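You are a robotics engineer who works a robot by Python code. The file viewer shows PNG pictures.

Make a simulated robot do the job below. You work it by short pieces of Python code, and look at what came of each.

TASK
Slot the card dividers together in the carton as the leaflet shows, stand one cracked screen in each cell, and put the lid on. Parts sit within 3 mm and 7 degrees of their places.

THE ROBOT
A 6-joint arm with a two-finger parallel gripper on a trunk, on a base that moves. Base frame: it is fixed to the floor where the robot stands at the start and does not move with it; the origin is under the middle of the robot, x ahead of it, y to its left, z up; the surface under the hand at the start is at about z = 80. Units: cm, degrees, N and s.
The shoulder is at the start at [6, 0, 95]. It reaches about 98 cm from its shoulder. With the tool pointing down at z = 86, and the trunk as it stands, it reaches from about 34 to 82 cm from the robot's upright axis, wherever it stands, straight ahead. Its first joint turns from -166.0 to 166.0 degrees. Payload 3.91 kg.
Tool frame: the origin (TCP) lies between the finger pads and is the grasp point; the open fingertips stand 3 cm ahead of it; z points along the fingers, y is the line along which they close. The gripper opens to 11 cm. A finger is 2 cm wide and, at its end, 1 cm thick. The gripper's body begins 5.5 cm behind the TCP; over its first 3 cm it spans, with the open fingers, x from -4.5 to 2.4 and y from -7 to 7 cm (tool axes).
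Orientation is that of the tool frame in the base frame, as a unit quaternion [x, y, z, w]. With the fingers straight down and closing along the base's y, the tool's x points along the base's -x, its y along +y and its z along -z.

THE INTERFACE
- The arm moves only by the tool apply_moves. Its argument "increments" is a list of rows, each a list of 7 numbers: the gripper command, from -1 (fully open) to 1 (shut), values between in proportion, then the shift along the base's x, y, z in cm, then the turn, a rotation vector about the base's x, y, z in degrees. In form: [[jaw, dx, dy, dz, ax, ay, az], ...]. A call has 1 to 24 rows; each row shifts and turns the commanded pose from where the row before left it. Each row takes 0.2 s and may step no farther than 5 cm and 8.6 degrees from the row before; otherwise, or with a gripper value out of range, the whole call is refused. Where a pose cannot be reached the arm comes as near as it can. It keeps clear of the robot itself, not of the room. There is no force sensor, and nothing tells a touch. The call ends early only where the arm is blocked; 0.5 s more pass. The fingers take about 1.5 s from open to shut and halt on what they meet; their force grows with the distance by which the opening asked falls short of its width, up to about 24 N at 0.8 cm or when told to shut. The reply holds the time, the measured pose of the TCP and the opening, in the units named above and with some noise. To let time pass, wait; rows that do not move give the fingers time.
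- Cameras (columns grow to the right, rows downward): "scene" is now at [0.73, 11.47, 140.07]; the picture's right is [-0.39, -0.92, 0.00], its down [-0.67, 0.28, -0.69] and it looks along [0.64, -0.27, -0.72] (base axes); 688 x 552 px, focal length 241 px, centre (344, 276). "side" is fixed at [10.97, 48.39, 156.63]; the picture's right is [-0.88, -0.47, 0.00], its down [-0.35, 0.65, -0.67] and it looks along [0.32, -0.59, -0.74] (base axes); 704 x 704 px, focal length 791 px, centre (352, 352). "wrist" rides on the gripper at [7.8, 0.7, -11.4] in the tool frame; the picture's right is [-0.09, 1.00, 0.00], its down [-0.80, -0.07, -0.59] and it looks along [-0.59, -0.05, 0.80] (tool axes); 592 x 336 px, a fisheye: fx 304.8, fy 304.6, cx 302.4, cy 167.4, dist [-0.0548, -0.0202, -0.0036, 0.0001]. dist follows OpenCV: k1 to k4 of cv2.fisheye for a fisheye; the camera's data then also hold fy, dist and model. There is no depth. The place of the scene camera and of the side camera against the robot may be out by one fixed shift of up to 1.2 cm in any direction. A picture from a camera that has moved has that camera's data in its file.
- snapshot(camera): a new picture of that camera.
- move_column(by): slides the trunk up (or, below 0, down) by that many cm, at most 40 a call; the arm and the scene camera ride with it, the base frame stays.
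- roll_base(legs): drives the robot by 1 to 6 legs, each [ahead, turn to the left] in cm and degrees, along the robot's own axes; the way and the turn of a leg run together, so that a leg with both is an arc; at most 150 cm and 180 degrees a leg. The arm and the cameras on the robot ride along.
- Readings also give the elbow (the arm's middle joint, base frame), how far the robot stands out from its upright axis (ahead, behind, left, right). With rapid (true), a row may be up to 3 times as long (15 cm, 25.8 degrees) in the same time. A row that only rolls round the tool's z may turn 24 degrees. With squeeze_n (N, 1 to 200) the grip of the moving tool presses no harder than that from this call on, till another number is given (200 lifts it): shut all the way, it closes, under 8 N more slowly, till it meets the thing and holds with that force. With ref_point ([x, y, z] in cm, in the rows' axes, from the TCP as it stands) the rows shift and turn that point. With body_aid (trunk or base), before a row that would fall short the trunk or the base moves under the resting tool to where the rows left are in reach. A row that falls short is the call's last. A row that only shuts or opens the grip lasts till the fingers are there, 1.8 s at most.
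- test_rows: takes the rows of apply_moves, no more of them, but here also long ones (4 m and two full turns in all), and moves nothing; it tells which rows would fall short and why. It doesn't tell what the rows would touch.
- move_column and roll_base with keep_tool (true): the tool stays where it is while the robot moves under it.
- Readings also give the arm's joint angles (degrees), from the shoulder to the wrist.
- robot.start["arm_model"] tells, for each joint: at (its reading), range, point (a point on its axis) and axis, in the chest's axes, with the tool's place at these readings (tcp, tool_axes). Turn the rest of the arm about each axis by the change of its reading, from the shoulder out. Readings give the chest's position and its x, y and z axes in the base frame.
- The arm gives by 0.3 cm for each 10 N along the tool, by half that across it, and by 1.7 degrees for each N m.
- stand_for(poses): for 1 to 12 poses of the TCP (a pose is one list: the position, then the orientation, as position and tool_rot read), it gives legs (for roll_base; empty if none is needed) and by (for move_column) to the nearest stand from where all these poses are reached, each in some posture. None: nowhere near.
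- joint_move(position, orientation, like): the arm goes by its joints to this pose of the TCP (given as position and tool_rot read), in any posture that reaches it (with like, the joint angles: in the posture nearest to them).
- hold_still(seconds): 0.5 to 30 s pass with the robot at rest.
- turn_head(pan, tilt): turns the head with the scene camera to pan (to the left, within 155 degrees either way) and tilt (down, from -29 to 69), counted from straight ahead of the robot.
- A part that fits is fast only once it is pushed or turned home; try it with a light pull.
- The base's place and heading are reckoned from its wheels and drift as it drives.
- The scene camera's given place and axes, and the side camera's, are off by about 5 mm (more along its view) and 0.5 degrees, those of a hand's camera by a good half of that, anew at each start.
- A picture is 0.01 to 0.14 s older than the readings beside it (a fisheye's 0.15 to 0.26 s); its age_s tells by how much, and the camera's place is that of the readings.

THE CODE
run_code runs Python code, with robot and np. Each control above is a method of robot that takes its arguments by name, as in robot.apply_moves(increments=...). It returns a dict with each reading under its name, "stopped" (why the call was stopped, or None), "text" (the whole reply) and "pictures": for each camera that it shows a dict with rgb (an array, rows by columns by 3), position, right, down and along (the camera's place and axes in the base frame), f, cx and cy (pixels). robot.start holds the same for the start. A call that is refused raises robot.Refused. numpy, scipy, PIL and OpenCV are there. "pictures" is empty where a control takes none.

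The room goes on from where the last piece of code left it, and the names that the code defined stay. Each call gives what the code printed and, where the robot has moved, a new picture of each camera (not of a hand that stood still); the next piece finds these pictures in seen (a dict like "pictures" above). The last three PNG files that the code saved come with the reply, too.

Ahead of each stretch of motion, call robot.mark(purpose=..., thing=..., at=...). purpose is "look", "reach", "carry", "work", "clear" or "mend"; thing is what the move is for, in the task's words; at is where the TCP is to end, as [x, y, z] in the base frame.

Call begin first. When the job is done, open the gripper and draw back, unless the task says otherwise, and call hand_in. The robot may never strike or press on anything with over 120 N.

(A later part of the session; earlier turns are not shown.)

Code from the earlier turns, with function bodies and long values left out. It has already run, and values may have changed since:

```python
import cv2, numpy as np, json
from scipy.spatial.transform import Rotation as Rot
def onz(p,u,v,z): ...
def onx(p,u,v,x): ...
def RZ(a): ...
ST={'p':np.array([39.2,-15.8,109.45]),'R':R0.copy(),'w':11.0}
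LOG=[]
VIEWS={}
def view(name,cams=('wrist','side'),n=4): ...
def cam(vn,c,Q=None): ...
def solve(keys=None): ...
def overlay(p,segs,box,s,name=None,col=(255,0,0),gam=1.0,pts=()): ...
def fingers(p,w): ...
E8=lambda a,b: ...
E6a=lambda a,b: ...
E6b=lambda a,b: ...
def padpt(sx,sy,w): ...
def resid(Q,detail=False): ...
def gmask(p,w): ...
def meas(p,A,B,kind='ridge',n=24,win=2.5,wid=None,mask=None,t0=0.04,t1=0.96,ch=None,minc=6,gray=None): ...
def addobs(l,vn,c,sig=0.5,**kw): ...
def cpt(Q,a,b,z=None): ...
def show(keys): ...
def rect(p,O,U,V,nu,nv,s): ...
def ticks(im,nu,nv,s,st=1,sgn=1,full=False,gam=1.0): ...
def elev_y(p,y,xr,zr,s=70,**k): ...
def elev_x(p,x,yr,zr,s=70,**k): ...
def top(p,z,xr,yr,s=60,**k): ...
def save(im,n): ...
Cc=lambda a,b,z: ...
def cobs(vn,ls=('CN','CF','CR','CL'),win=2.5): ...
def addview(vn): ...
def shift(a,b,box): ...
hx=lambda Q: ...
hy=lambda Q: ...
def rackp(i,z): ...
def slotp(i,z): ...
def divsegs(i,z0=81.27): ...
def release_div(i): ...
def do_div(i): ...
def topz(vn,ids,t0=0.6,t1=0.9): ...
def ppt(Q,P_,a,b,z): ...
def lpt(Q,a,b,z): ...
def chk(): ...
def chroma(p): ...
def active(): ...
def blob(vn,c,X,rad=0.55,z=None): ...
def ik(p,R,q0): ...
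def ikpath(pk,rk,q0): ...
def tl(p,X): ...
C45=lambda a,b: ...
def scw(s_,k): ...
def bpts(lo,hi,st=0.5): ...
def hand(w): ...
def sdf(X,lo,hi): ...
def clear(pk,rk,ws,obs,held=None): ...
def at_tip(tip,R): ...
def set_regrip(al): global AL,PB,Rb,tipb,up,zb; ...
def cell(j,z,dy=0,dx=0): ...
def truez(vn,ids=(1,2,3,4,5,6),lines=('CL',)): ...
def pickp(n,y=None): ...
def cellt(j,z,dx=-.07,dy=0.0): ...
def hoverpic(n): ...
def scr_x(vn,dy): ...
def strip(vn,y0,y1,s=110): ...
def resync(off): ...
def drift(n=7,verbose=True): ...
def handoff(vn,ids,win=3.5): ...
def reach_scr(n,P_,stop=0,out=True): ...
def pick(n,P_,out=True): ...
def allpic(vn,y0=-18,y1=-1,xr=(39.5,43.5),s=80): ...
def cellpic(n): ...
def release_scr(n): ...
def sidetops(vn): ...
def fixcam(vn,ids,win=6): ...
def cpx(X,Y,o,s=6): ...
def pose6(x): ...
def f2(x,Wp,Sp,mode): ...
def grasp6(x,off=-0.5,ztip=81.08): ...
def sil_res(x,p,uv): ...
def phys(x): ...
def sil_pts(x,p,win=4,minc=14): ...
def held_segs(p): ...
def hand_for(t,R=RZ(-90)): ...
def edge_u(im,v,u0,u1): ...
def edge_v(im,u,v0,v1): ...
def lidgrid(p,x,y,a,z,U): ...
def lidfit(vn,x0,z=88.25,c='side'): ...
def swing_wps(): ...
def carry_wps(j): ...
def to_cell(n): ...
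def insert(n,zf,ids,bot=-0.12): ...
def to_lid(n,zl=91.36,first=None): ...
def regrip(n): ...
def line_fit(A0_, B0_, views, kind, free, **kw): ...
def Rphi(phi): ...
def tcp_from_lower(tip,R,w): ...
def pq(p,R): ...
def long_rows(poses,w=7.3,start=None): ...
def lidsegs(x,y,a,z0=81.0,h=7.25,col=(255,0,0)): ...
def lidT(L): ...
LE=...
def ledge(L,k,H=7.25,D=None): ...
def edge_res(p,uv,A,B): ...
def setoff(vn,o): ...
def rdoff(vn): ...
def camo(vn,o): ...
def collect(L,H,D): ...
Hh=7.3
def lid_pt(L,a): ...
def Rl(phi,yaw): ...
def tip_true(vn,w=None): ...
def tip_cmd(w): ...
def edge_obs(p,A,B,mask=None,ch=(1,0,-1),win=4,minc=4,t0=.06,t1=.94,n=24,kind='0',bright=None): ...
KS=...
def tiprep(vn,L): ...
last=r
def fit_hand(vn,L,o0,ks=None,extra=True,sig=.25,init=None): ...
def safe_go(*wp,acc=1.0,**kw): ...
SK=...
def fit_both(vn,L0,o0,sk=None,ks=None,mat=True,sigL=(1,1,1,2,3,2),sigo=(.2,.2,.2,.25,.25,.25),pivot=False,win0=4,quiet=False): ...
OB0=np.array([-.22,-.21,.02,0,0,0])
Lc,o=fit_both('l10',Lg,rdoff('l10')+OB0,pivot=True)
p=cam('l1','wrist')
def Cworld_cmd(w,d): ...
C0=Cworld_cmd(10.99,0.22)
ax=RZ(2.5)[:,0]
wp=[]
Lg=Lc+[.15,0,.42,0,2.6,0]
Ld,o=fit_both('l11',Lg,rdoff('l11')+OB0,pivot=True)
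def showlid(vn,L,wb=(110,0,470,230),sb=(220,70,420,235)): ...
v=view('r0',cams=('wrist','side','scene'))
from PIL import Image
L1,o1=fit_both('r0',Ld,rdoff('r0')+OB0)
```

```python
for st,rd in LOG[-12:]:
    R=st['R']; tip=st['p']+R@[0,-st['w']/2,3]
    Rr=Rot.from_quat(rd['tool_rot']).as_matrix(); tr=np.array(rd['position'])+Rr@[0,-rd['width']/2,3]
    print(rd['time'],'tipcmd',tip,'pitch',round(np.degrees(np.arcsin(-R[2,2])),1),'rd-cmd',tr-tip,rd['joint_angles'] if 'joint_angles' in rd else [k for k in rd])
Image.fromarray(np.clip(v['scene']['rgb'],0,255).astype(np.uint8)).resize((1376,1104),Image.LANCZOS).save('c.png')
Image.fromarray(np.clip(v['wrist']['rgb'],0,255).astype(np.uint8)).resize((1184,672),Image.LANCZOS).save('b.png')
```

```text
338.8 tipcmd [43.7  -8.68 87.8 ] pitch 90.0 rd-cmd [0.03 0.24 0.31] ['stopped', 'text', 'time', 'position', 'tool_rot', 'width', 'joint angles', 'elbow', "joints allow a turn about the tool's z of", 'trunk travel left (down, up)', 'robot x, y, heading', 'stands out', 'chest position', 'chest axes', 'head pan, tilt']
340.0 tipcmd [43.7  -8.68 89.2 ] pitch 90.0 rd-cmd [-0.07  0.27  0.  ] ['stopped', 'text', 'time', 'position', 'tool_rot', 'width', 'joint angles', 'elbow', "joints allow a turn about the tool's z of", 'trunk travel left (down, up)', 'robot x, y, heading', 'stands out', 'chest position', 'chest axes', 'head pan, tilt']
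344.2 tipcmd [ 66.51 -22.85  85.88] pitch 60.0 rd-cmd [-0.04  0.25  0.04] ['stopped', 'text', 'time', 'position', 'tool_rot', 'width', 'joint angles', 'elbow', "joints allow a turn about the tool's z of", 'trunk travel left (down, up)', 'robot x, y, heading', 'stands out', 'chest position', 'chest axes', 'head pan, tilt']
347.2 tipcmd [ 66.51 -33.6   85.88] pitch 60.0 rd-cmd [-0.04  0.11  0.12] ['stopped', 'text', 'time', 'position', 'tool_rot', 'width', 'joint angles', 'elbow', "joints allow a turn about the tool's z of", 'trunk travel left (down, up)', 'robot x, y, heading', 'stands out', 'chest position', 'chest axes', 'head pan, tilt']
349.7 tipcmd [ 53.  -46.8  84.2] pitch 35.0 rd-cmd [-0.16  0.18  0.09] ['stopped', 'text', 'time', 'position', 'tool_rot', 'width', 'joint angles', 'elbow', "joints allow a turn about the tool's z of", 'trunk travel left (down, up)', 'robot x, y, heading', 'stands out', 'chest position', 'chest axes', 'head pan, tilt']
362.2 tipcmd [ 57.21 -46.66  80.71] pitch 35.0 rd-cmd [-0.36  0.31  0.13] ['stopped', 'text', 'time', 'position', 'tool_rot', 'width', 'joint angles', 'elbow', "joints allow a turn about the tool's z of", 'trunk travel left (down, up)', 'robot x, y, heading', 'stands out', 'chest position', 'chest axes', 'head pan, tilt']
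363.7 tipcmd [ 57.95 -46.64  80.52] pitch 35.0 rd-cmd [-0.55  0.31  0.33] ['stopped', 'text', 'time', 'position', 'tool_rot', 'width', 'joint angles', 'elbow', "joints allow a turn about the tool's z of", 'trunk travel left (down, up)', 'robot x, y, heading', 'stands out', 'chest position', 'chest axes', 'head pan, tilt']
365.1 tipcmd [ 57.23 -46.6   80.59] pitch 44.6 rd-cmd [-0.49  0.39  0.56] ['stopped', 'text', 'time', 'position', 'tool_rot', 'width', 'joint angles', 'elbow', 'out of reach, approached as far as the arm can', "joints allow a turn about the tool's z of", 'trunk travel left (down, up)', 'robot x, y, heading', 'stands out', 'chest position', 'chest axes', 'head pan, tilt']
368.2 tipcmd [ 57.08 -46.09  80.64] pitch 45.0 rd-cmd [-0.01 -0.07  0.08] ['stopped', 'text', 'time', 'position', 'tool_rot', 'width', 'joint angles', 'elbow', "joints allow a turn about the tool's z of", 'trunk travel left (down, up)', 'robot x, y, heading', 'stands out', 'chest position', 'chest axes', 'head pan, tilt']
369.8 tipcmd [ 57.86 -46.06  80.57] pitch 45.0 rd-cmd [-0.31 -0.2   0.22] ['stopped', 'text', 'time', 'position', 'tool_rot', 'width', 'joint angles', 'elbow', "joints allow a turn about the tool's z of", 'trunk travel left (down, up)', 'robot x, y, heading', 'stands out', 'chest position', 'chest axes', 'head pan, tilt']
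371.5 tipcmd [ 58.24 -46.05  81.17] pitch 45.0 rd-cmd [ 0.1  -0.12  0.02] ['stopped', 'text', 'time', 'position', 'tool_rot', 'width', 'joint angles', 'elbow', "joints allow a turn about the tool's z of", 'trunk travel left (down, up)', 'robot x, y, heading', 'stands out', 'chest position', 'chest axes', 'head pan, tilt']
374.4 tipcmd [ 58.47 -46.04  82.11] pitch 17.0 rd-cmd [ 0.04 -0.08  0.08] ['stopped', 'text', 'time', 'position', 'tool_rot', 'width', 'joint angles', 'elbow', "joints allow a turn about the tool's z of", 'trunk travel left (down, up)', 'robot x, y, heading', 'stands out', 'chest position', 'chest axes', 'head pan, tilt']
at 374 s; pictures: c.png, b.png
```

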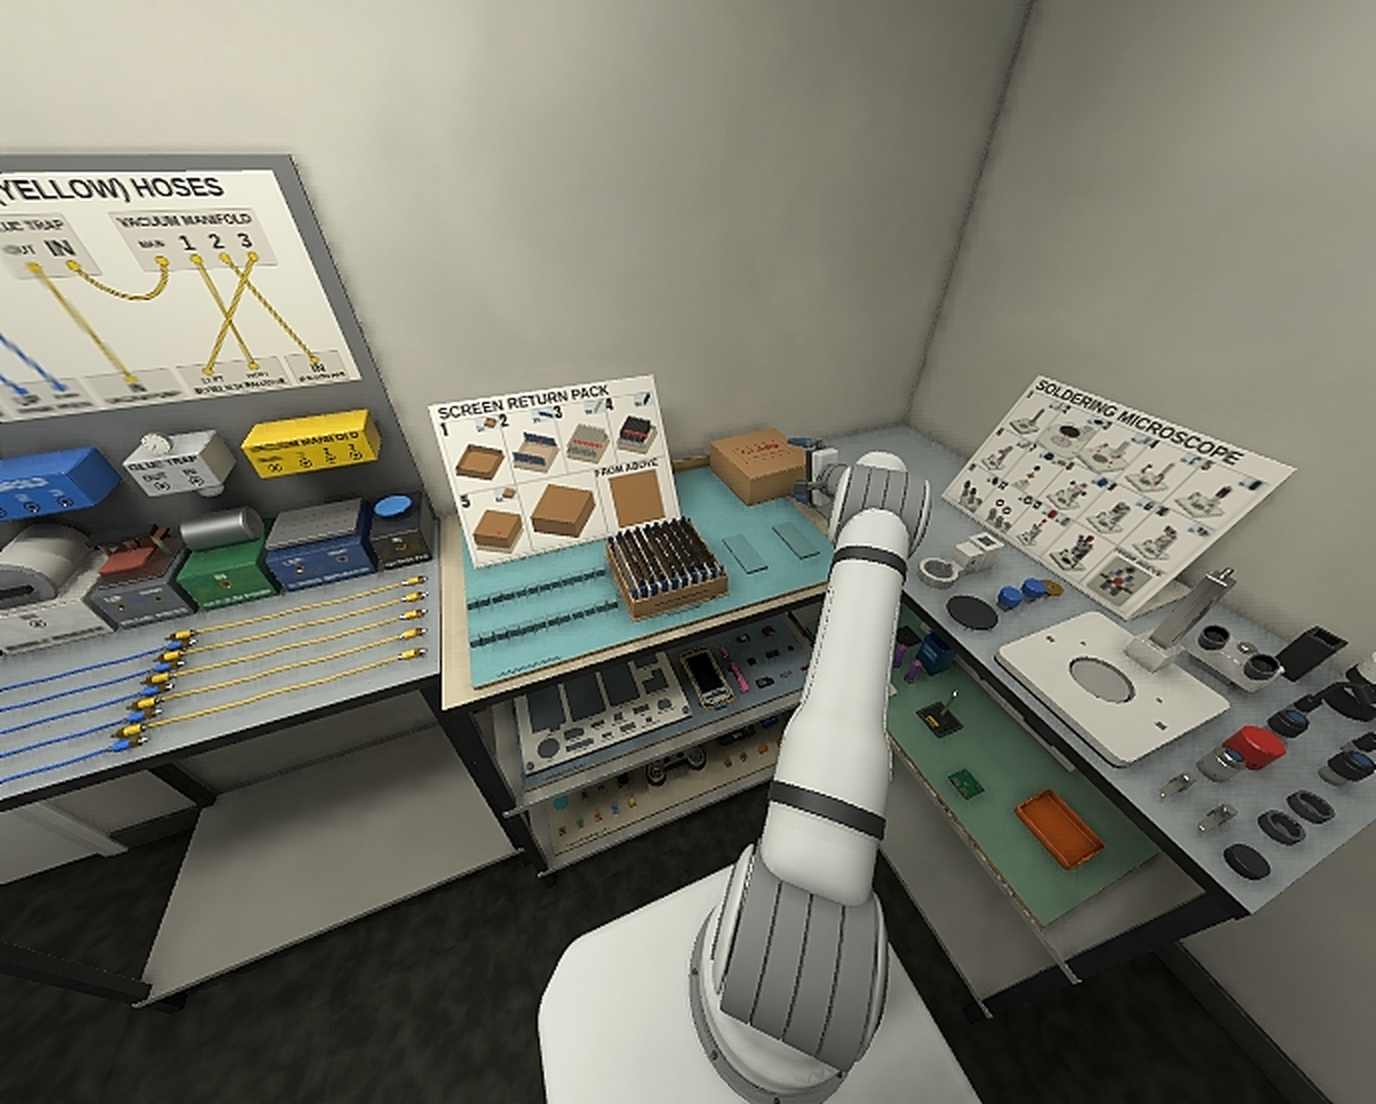

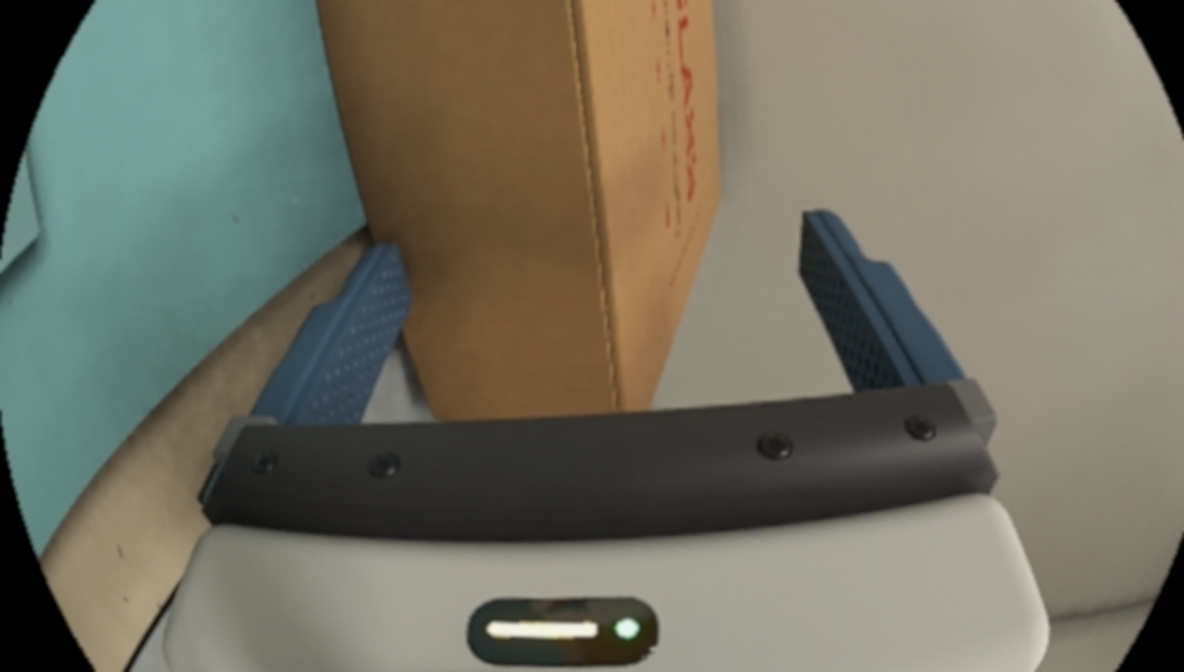

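```python
q0=np.array(last['joint angles']); CH0=np.array([-0.07,0.11,95.0]); CH=np.array(last['chest position'])
def ikb(p,R,q,dx=0,dz=0):
    return ik(np.array(p)-(CH+[dx,0,dz]-CH0),R,q)
print(ikb(ST['p'],ST['R'],q0),q0)
for dx in (0,1.5,2.5,3.5,5):
    R=Rl(45,3); q,e=ikb(tcp_from_lower([59.4,-46.05,80.65],R,11),R,q0,dx); print('hook dx',dx,q.round(0),round(e,2))
    for dz in (0,8,12,16,20):
        out=[]
        for z,ph in ((90.5,10),(86.3,12),(83,8)):
            R=Rl(ph,0); q,e=ikb(tcp_from_lower([34.8,-12.3,z],R,7.3),R,[25,40,0,130,90,40,0],dx,dz); out.append(q.round(0).tolist())
        print('   dz',dz,out)
```

```text
(array([ 42.01,  61.77,   0.  ,  60.58,  99.98,  42.89, -29.53]), np.float64(2.842170943040401e-14)) [ 42.2  61.7   0.   60.6  99.8  42.8 -29.2]
hook dx 0 [37. 80.  0. 12. 34. 56. 38.] 0.0
   dz 0 [[25.0, 17.0, 0.0, 146.0, 153.0, 65.0, -82.0], [25.0, 23.0, 0.0, 146.0, 154.0, 68.0, -85.0], [25.0, 33.0, 0.0, 146.0, 155.0, 81.0, -90.0]]
   dz 8 [[25.0, 32.0, 0.0, 146.0, 155.0, 78.0, -89.0], [25.0, 39.0, 0.0, 144.0, 156.0, 81.0, -91.0], [25.0, 48.0, 0.0, 142.0, 155.0, 92.0, -94.0]]
   dz 12 [[25.0, 40.0, 0.0, 144.0, 156.0, 84.0, -92.0], [25.0, 47.0, 0.0, 142.0, 156.0, 86.0, -94.0], [25.0, 56.0, 0.0, 139.0, 155.0, 95.0, -96.0]]
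   dz 16 [[25.0, 48.0, 0.0, 142.0, 156.0, 89.0, -94.0], [25.0, 54.0, 0.0, 139.0, 156.0, 90.0, -95.0], [25.0, 63.0, 0.0, 135.0, 155.0, 98.0, -98.0]]
   dz 20 [[25.0, 55.0, 0.0, 139.0, 156.0, 93.0, -96.0], [25.0, 61.0, 0.0, 136.0, 156.0, 93.0, -97.0], [25.0, 69.0, 0.0, 131.0, 155.0, 100.0, -99.0]]
hook dx 1.5 [38. 70.  0. 31. 39. 48. 30.] 0.0
   dz 0 [[26.0, 16.0, 0.0, 148.0, 152.0, 66.0, -82.0], [26.0, 23.0, 0.0, 148.0, 153.0, 70.0, -86.0], [26.0, 33.0, 0.0, 148.0, 154.0, 83.0, -90.0]]
   dz 8 [[26.0, 32.0, 0.0, 148.0, 154.0, 80.0, -90.0], [26.0, 39.0, 0.0, 146.0, 155.0, 83.0, -92.0], [26.0, 49.0, 0.0, 144.0, 154.0, 93.0, -96.0]]
   dz 12 [[26.0, 40.0, 0.0, 146.0, 154.0, 86.0, -93.0], [26.0, 47.0, 0.0, 144.0, 155.0, 88.0, -95.0], [26.0, 56.0, 0.0, 141.0, 154.0, 97.0, -98.0]]
   dz 16 [[26.0, 48.0, 0.0, 144.0, 154.0, 91.0, -95.0], [26.0, 54.0, 0.0, 141.0, 155.0, 92.0, -97.0], [26.0, 63.0, 0.0, 137.0, 154.0, 100.0, -99.0]]
   dz 20 [[26.0, 56.0, 0.0, 141.0, 154.0, 95.0, -97.0], [26.0, 62.0, 0.0, 137.0, 155.0, 95.0, -98.0], [26.0, 70.0, 0.0, 133.0, 153.0, 102.0, -100.0]]
hook dx 2.5 [39. 68.  0. 37. 41. 46. 27.] 0.0
   dz 0 [[27.0, 15.0, 0.0, 150.0, 151.0, 67.0, -83.0], [27.0, 22.0, 0.0, 150.0, 152.0, 71.0, -86.0], [27.0, 32.0, 0.0, 150.0, 153.0, 84.0, -91.0]]
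   dz 8 [[27.0, 32.0, 0.0, 149.0, 153.0, 81.0, -91.0], [27.0, 39.0, 0.0, 148.0, 154.0, 84.0, -93.0], [27.0, 49.0, 0.0, 145.0, 153.0, 95.0, -97.0]]
   dz 12 [[27.0, 40.0, 0.0, 148.0, 153.0, 87.0, -94.0], [27.0, 47.0, 0.0, 145.0, 154.0, 89.0, -96.0], [27.0, 57.0, 0.0, 142.0, 153.0, 99.0, -99.0]]
   dz 16 [[27.0, 48.0, 0.0, 145.0, 153.0, 92.0, -96.0], [27.0, 55.0, 0.0, 142.0, 154.0, 93.0, -98.0], [27.0, 64.0, 0.0, 138.0, 152.0, 102.0, -100.0]]
   dz 20 [[27.0, 56.0, 0.0, 142.0, 153.0, 96.0, -98.0], [27.0, 62.0, 0.0, 139.0, 154.0, 96.0, -99.0], [27.0, 70.0, 0.0, 134.0, 152.0, 104.0, -101.0]]
hook dx 3.5 [39. 65.  0. 42. 42. 45. 25.] 0.0
   dz 0 [[28.0, 14.0, 0.0, 151.0, 150.0, 67.0, -83.0], [28.0, 22.0, 0.0, 151.0, 151.0, 72.0, -86.0], [28.0, 32.0, 0.0, 151.0, 152.0, 85.0, -92.0]]
   dz 8 [[28.0, 32.0, 0.0, 151.0, 152.0, 82.0, -91.0], [28.0, 39.0, 0.0, 149.0, 153.0, 85.0, -94.0], [28.0, 49.0, 0.0, 147.0, 152.0, 96.0, -97.0]]
   dz 12 [[28.0, 40.0, 0.0, 149.0, 153.0, 88.0, -94.0], [28.0, 47.0, 0.0, 147.0, 153.0, 90.0, -96.0], [28.0, 57.0, 0.0, 143.0, 152.0, 100.0, -100.0]]
   dz 16 [[28.0, 49.0, 0.0, 147.0, 152.0, 93.0, -97.0], [28.0, 55.0, 0.0, 144.0, 153.0, 95.0, -99.0], [28.0, 64.0, 0.0, 140.0, 151.0, 103.0, -101.0]]
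   dz 20 [[28.0, 56.0, 0.0, 143.0, 152.0, 97.0, -99.0], [28.0, 62.0, 0.0, 140.0, 153.0, 98.0, -100.0], [28.0, 71.0, 0.0, 135.0, 151.0, 105.0, -102.0]]
hook dx 5 [40. 62.  0. 48. 45. 43. 21.] 0.0
   dz 0 [[30.0, 13.0, 0.0, 153.0, 149.0, 68.0, -83.0], [29.0, 21.0, 0.0, 153.0, 150.0, 73.0, -87.0], [30.0, 32.0, 0.0, 153.0, 150.0, 86.0, -93.0]]
   dz 8 [[30.0, 32.0, 0.0, 153.0, 151.0, 84.0, -92.0], [29.0, 39.0, 0.0, 151.0, 151.0, 87.0, -95.0], [30.0, 50.0, 0.0, 149.0, 150.0, 98.0, -99.0]]
   dz 12 [[30.0, 41.0, 0.0, 151.0, 151.0, 90.0, -96.0], [29.0, 48.0, 0.0, 149.0, 151.0, 92.0, -98.0], [30.0, 58.0, 0.0, 145.0, 150.0, 102.0, -101.0]]
   dz 16 [[30.0, 49.0, 0.0, 148.0, 151.0, 95.0, -99.0], [29.0, 56.0, 0.0, 145.0, 151.0, 96.0, -100.0], [30.0, 65.0, 0.0, 141.0, 149.0, 105.0, -103.0]]
   dz 20 [[30.0, 57.0, 0.0, 145.0, 151.0, 99.0, -101.0], [29.0, 63.0, 0.0, 141.0, 151.0, 100.0, -102.0], [30.0, 72.0, 0.0, 137.0, 149.0, 107.0, -104.0]]
at 374 s; pictures: none, as the robot has not moved
```

```python
def lowtip(): return ST['p']+ST['R']@[0,-ST['w']/2,3]
def tipwps(t0,ph0,t1,ph1,w,yaw,n=8,**kw):
    return [dict(p=tcp_from_lower(np.array(t0)+(np.array(t1)-t0)*u,Rl(ph0+(ph1-ph0)*u,yaw),w),R=Rl(ph0+(ph1-ph0)*u,yaw),w=w,r=5,**kw) for u in np.linspace(0,1,n+1)[1:]]
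t0=lowtip(); t1=np.array([58.35,-46.04,80.85])
robot.mark(purpose='mend',thing='lid',at=tcp_from_lower(t1,Rl(45,3),11).round(1).tolist())
p_before=np.array(last['position'])
last=robot.roll_base(legs=[[2.5,0]],keep_tool=True); print(last['text'])
print('moved',np.array(last['position'])-p_before, 'err',np.array(last['position'])-ST['p'])
```

```text
time: 375.5
position: [57.17, -46.1, 88.34]
tool_rot: [0.557, 0.581, 0.43, 0.41]
width: 10.99
joint angles: [43.5, 58.8, 0.0, 66.6, 102.1, 44.5, -33.5]
elbow: [14.2, -24.86, 112.54]
trunk travel left (down, up): [-37.7, 23.3]
robot x, y, heading: [-17.76, -0.04, -0.2]
stands out: [80.1, 26.0, 26.3, 53.2]
chest position: [-18.2, 0.13, 95.19]
chest axes: [[1.0, 0.0018, -0.0003], [-0.0018, 1.0, 0.0], [0.0003, 0.0, 1.0]]
head pan, tilt: [-21.9, 40.0]
moved [-0.1   0.09  0.02] err [-0.04 -0.01  0.1 ]
at 376 s; pictures: scene, wrist, side
```

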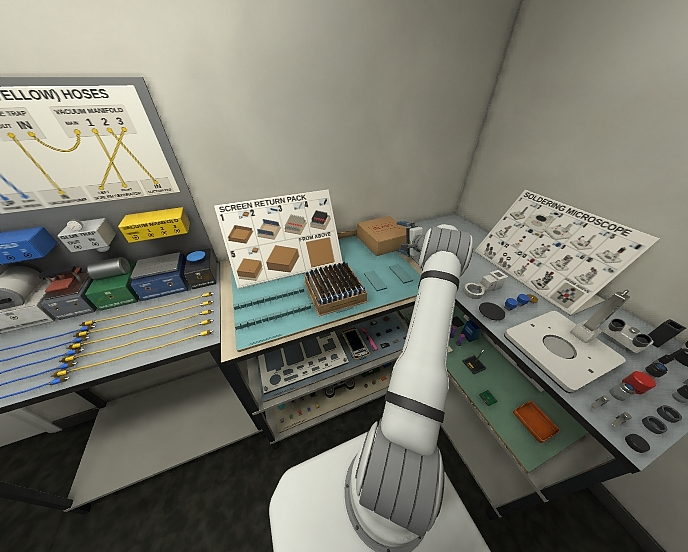

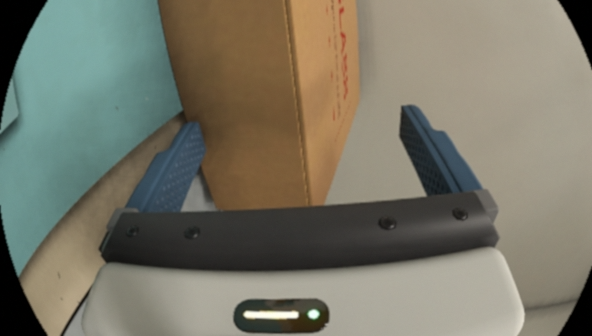

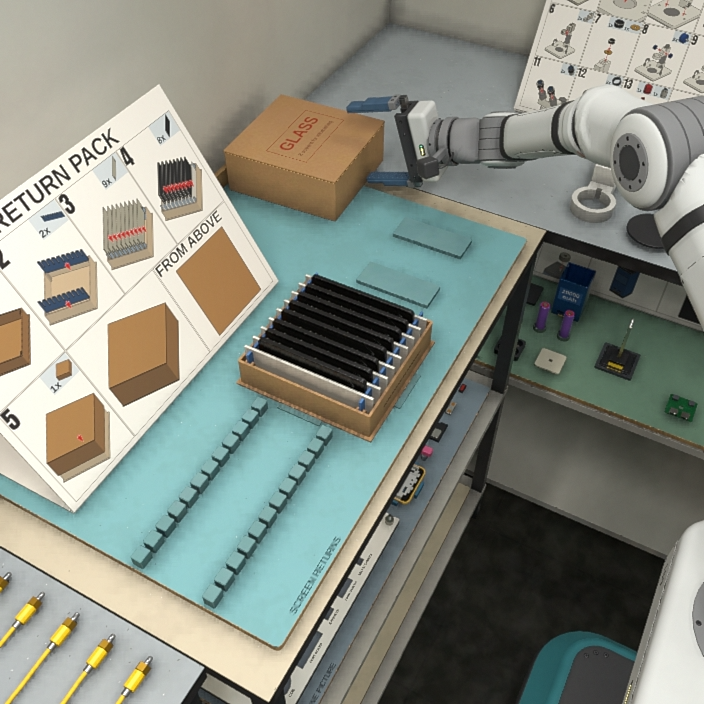

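```python
view('r1'); L1,o1=fit_both('r1',L1,rdoff('r1')+OB0); tiprep('r1',L1)
t0=lowtip(); t1=np.array([58.45,-46.04,80.85])
wp=tipwps(t0,17,t1,45,11,2.8,n=4,om=4); wp[-1]['r']=0
safe_go(*wp)
view('r2'); L2,o2=fit_both('r2',L1,rdoff('r2')+OB0); tiprep('r2',L2); showlid('r2',L2,wb=(130,0,470,230))
```

```text
lid [ 67.79 -43.27  80.94   3.12  -0.18  -0.03] hand [-0.31 -0.3   0.11 -0.08  0.01 -0.08] [('sbN', 24, 0.17), ('sbL', 24, 0.14), ('stR', 24, 0.07), ('stF', 24, 0.05), ('stN', 24, -0.08), ('stL', 24, -0.32), ('svNL', 23, 0.18), ('wbN', 29, 0.02), ('wtR', 35, -0.02), ('wtF', 25, 0.02), ('wtN', 26, -0.09), ('wmat', 24, -0.02)]
r1 tip in lid frame [-0.34 -2.55  1.31] pitch 17.19 err [-0.31 -0.31  0.11]
t 377.6 pos [60.08, -46.14, 86.93] err [-0.14 -0.19  0.07] rot err [-0.23 -0.16  0.09] w 10.99 q [39.1, 65.3, 0.0, 41.6, 42.0, 44.7, 25.0] chz 95.2  
lid [ 67.74 -43.25  80.98   3.06   0.02  -0.23] hand [-0.28 -0.24  0.08 -0.17 -0.51 -0.09] [('sbN', 24, 0.19), ('sbL', 24, 0.19), ('stR', 24, -0.07), ('stF', 24, 0.12), ('stN', 24, -0.18), ('stL', 24, -0.18), ('svNL', 23, 0.11), ('wbN', 27, -0.05), ('wtR', 4, -0.01), ('wtF', 28, -0.02), ('wtN', 18, 0.04), ('wmat', 24, 0.02)]
r2 tip in lid frame [-0.23 -2.54 -0.08] pitch 44.48 err [-0.23 -0.26  0.06]
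at 378 s; pictures: scene, wrist, side, b.png, a.png
```

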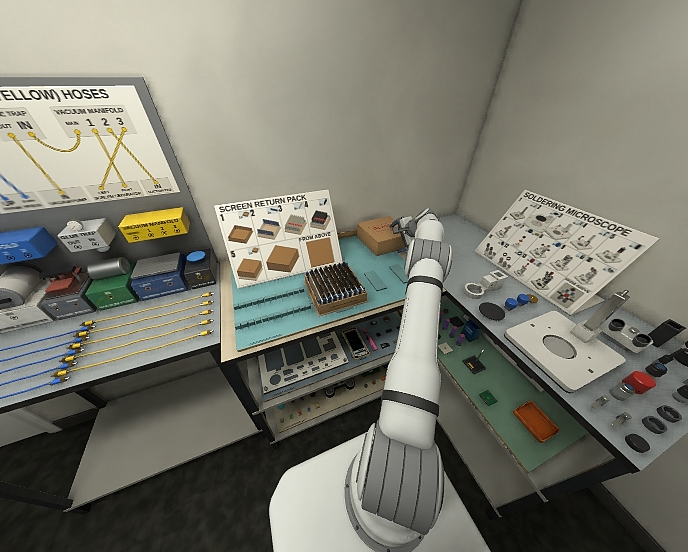

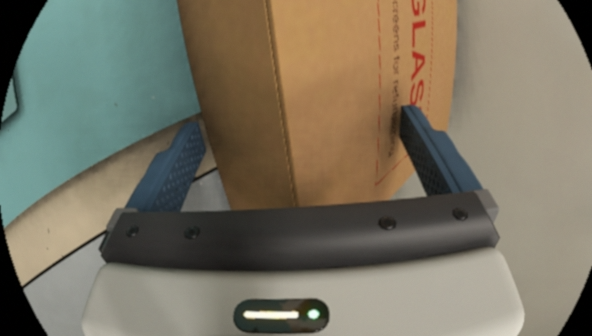

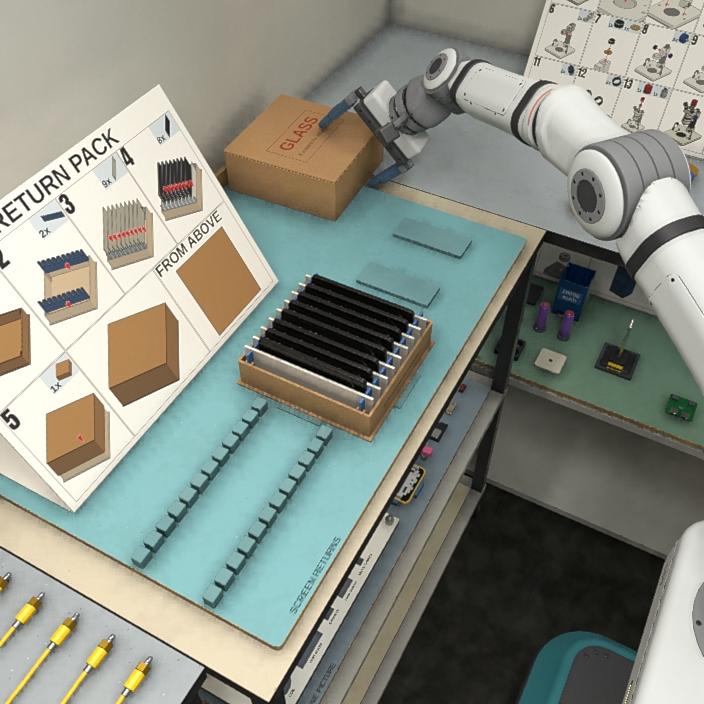

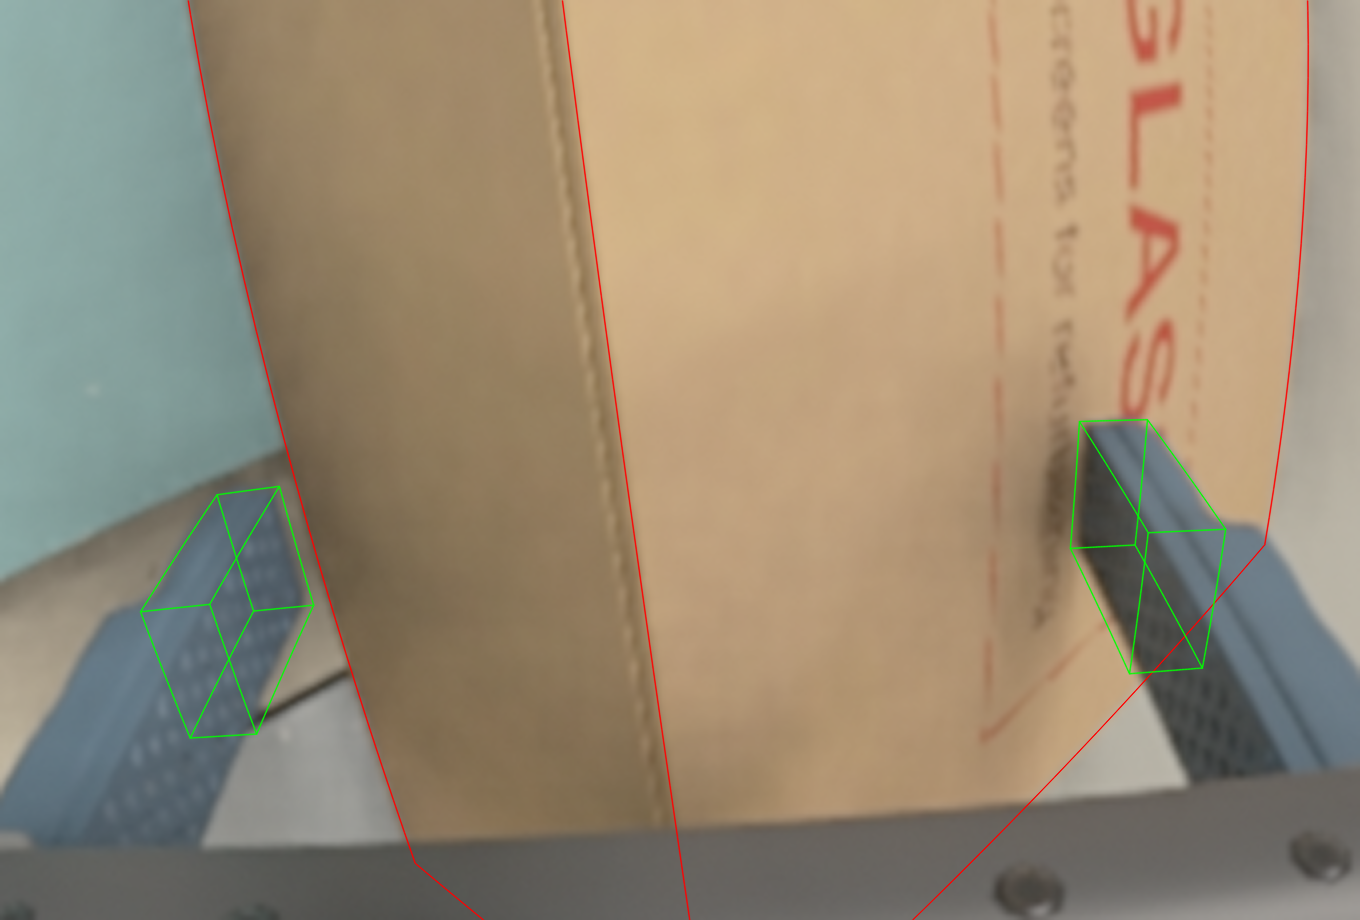

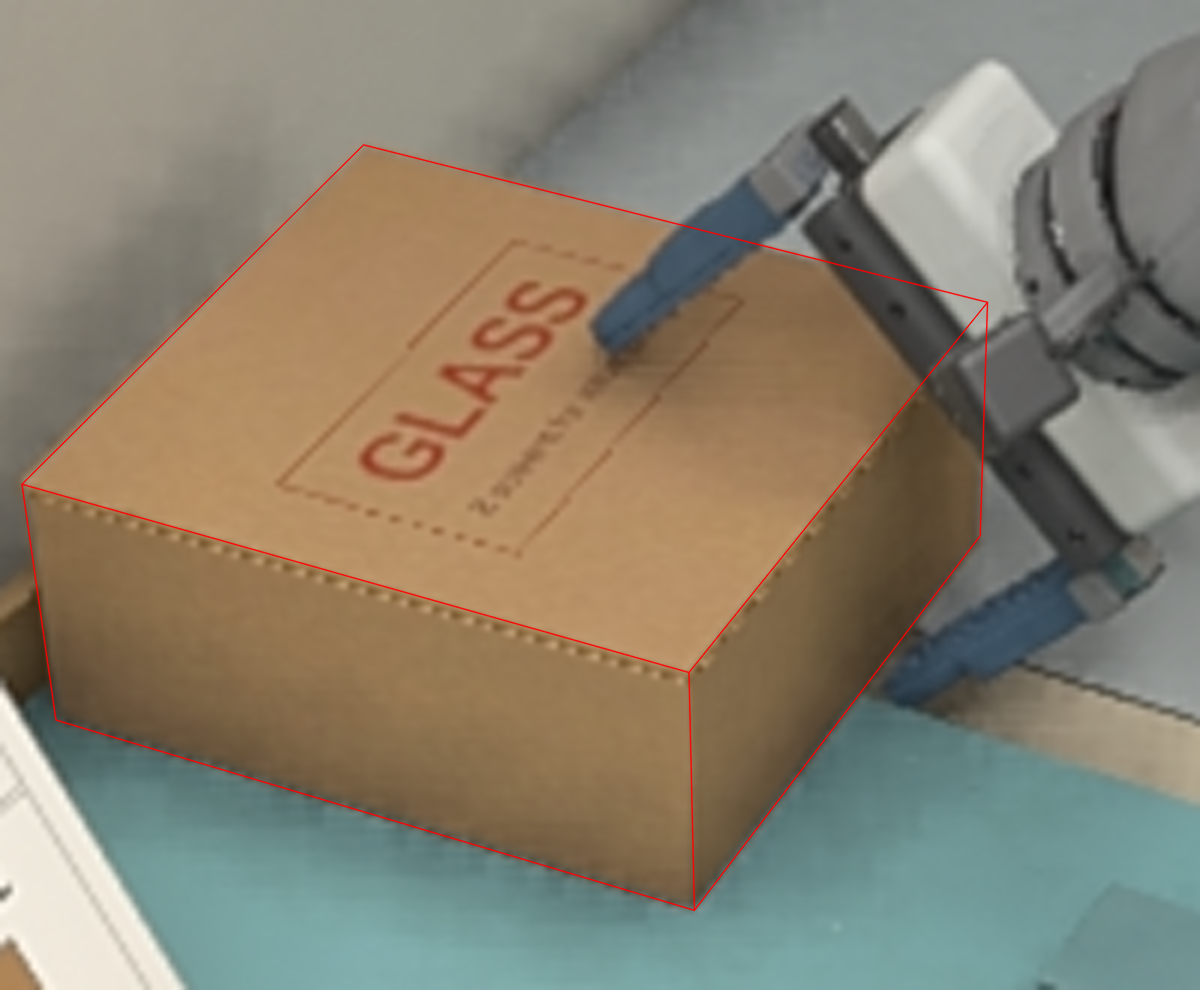

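```python
R45=Rl(45,2.8)
t2=np.array([59.4,-46.0,80.64])
robot.mark(purpose='mend',thing='lid',at=tcp_from_lower(t2,R45,11).round(1).tolist())
safe_go(dict(p=tcp_from_lower([58.52,-46.04,80.65],R45,11),v=.25,r=.1),dict(p=tcp_from_lower(t2,R45,11),v=.25))
view('r3'); L3,o3=fit_both('r3',L1+[.3,0,0,0,0,0],rdoff('r3')+OB0,pivot=True); tiprep('r3',L3); showlid('r3',L3,wb=(130,0,470,230))
```

```text
t 379.0 pos [61.18, -45.91, 86.71] err [0.01 0.   0.06] rot err [-0.1   0.28 -0.03] w 10.99 q [38.6, 67.3, 0.0, 37.6, 40.1, 46.0, 27.7] chz 95.19  
lid [ 68.2  -43.26  80.89   3.05  -0.1   -0.06] hand [-0.27 -0.27  0.04 -0.2   0.13 -0.01] [('sbN', 24, 0.14), ('sbL', 24, 0.11), ('stR', 24, 0.11), ('stF', 24, 0.18), ('stN', 24, -0.16), ('stL', 24, -0.32), ('svNL', 24, 0.18), ('wbN', 28, -0.03), ('wtF', 27, -0.02), ('wtN', 19, 0.03), ('wmat', 24, -0.01)]
r3 tip in lid frame [ 0.2  -2.54 -0.19] pitch 45.24 err [-0.28 -0.29  0.05]
at 379 s; pictures: scene, wrist, side, b.png, a.png
```

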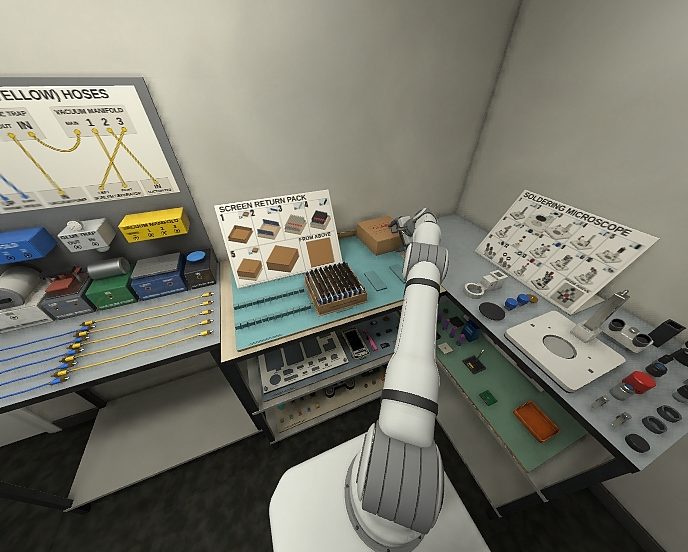

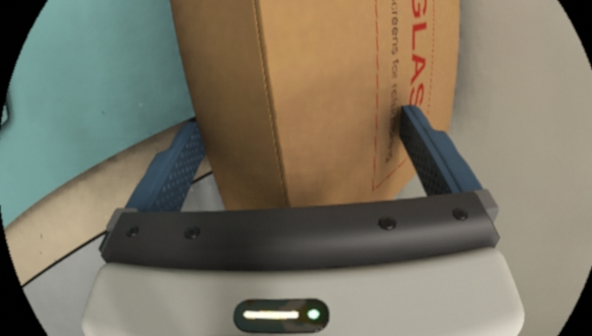

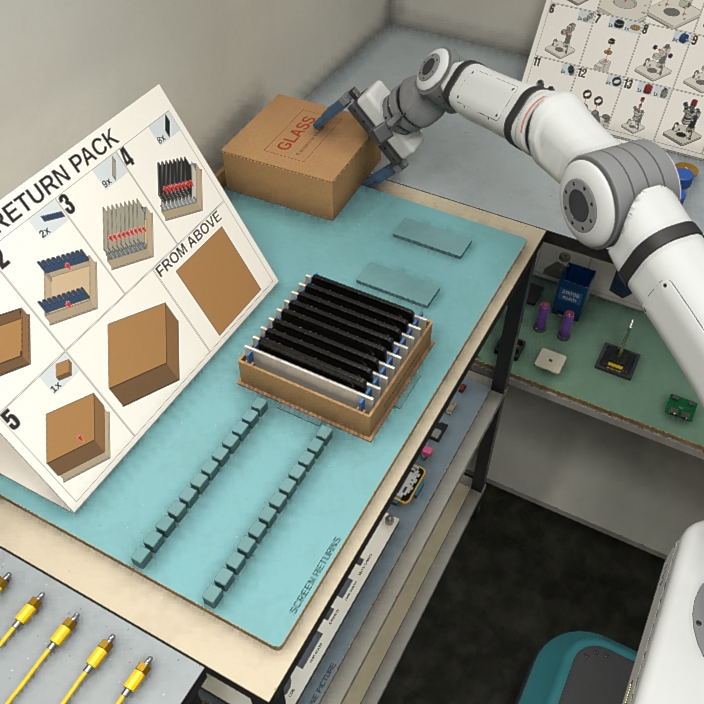

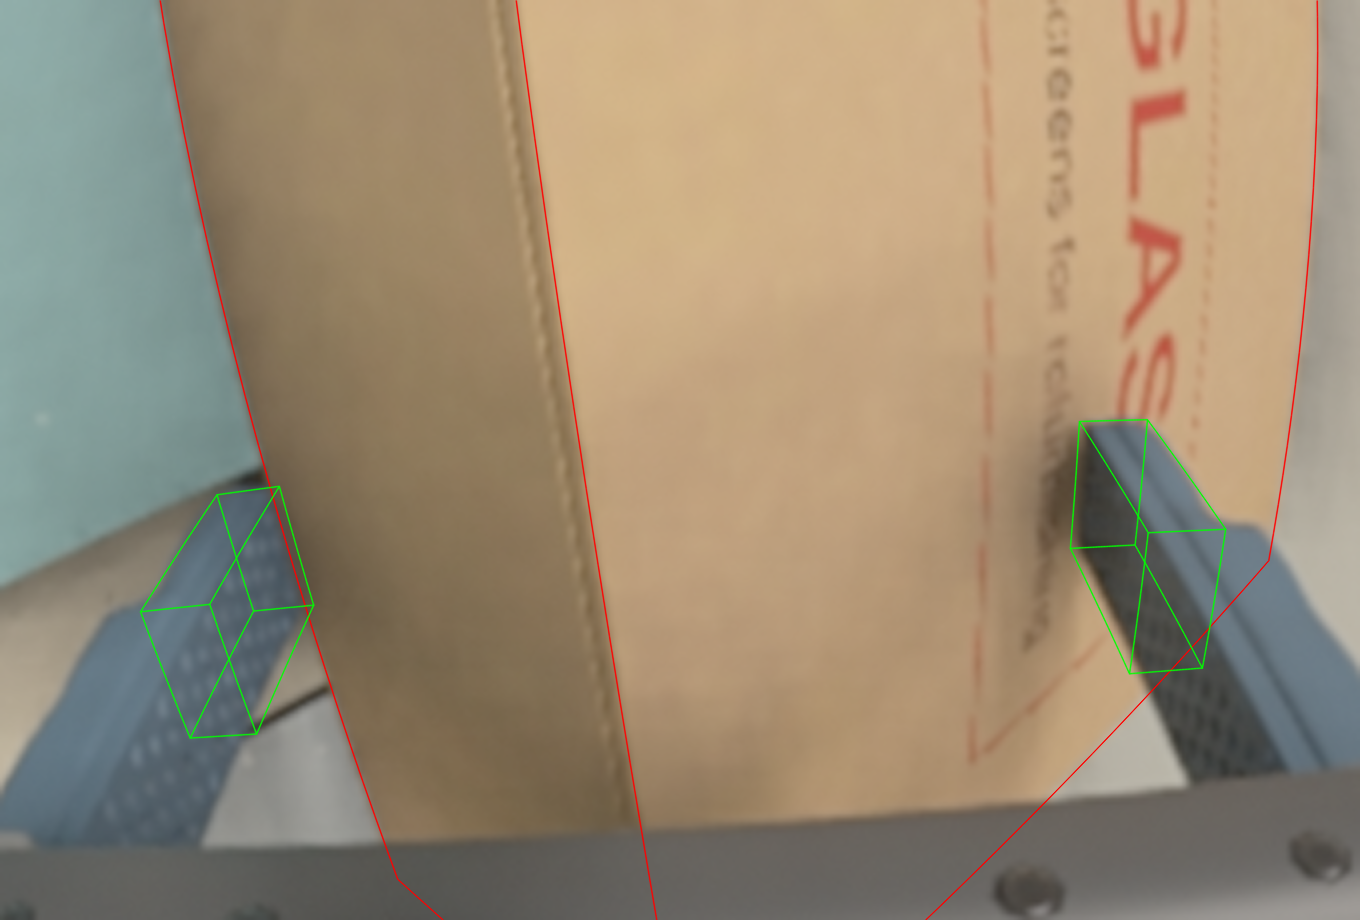

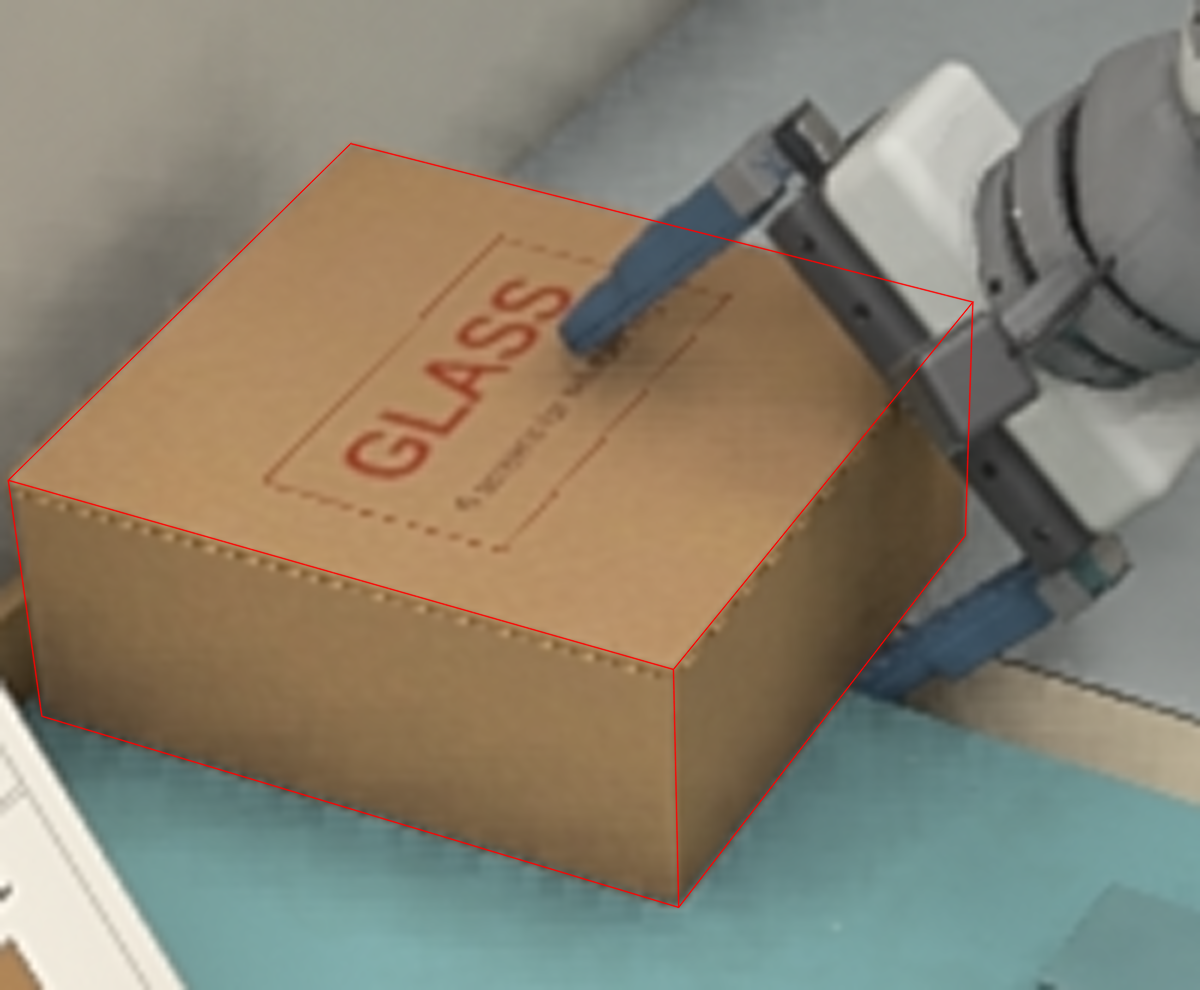

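```python
t3=np.array([59.9,-45.98,80.64])
safe_go(dict(p=tcp_from_lower(t3,R45,11),v=.2))
view('r4'); L4,o4=fit_both('r4',L3+[.3,0,0,0,0,0],rdoff('r4')+OB0,pivot=True); tiprep('r4',L4); showlid('r4',L4,wb=(130,0,470,230),sb=(190,70,420,235))
```

```text
t 380.0 pos [61.5, -46.1, 86.66] err [-0.17 -0.21  0.01] rot err [0.01 0.61 0.1 ] w 10.99 q [38.4, 68.6, 0.0, 35.0, 38.8, 47.2, 29.3] chz 95.27  
lid [ 68.23 -43.3   80.99   3.29   0.49  -0.05] hand [-0.46 -0.38 -0.01 -0.05  0.5   0.06] [('sbN', 24, 0.08), ('sbL', 24, 0.11), ('stR', 24, 0.14), ('stF', 24, 0.1), ('stN', 24, -0.08), ('stL', 24, -0.31), ('svNL', 23, 0.12), ('wbN', 27, -0.01), ('wtF', 28, -0.02), ('wtN', 18, 0.03), ('wmat', 23, 0.01)]
r4 tip in lid frame [ 0.43 -2.56 -0.41] pitch 45.01 err [-0.52 -0.39  0.01]
at 380 s; pictures: scene, wrist, side, b.png, a.png
```

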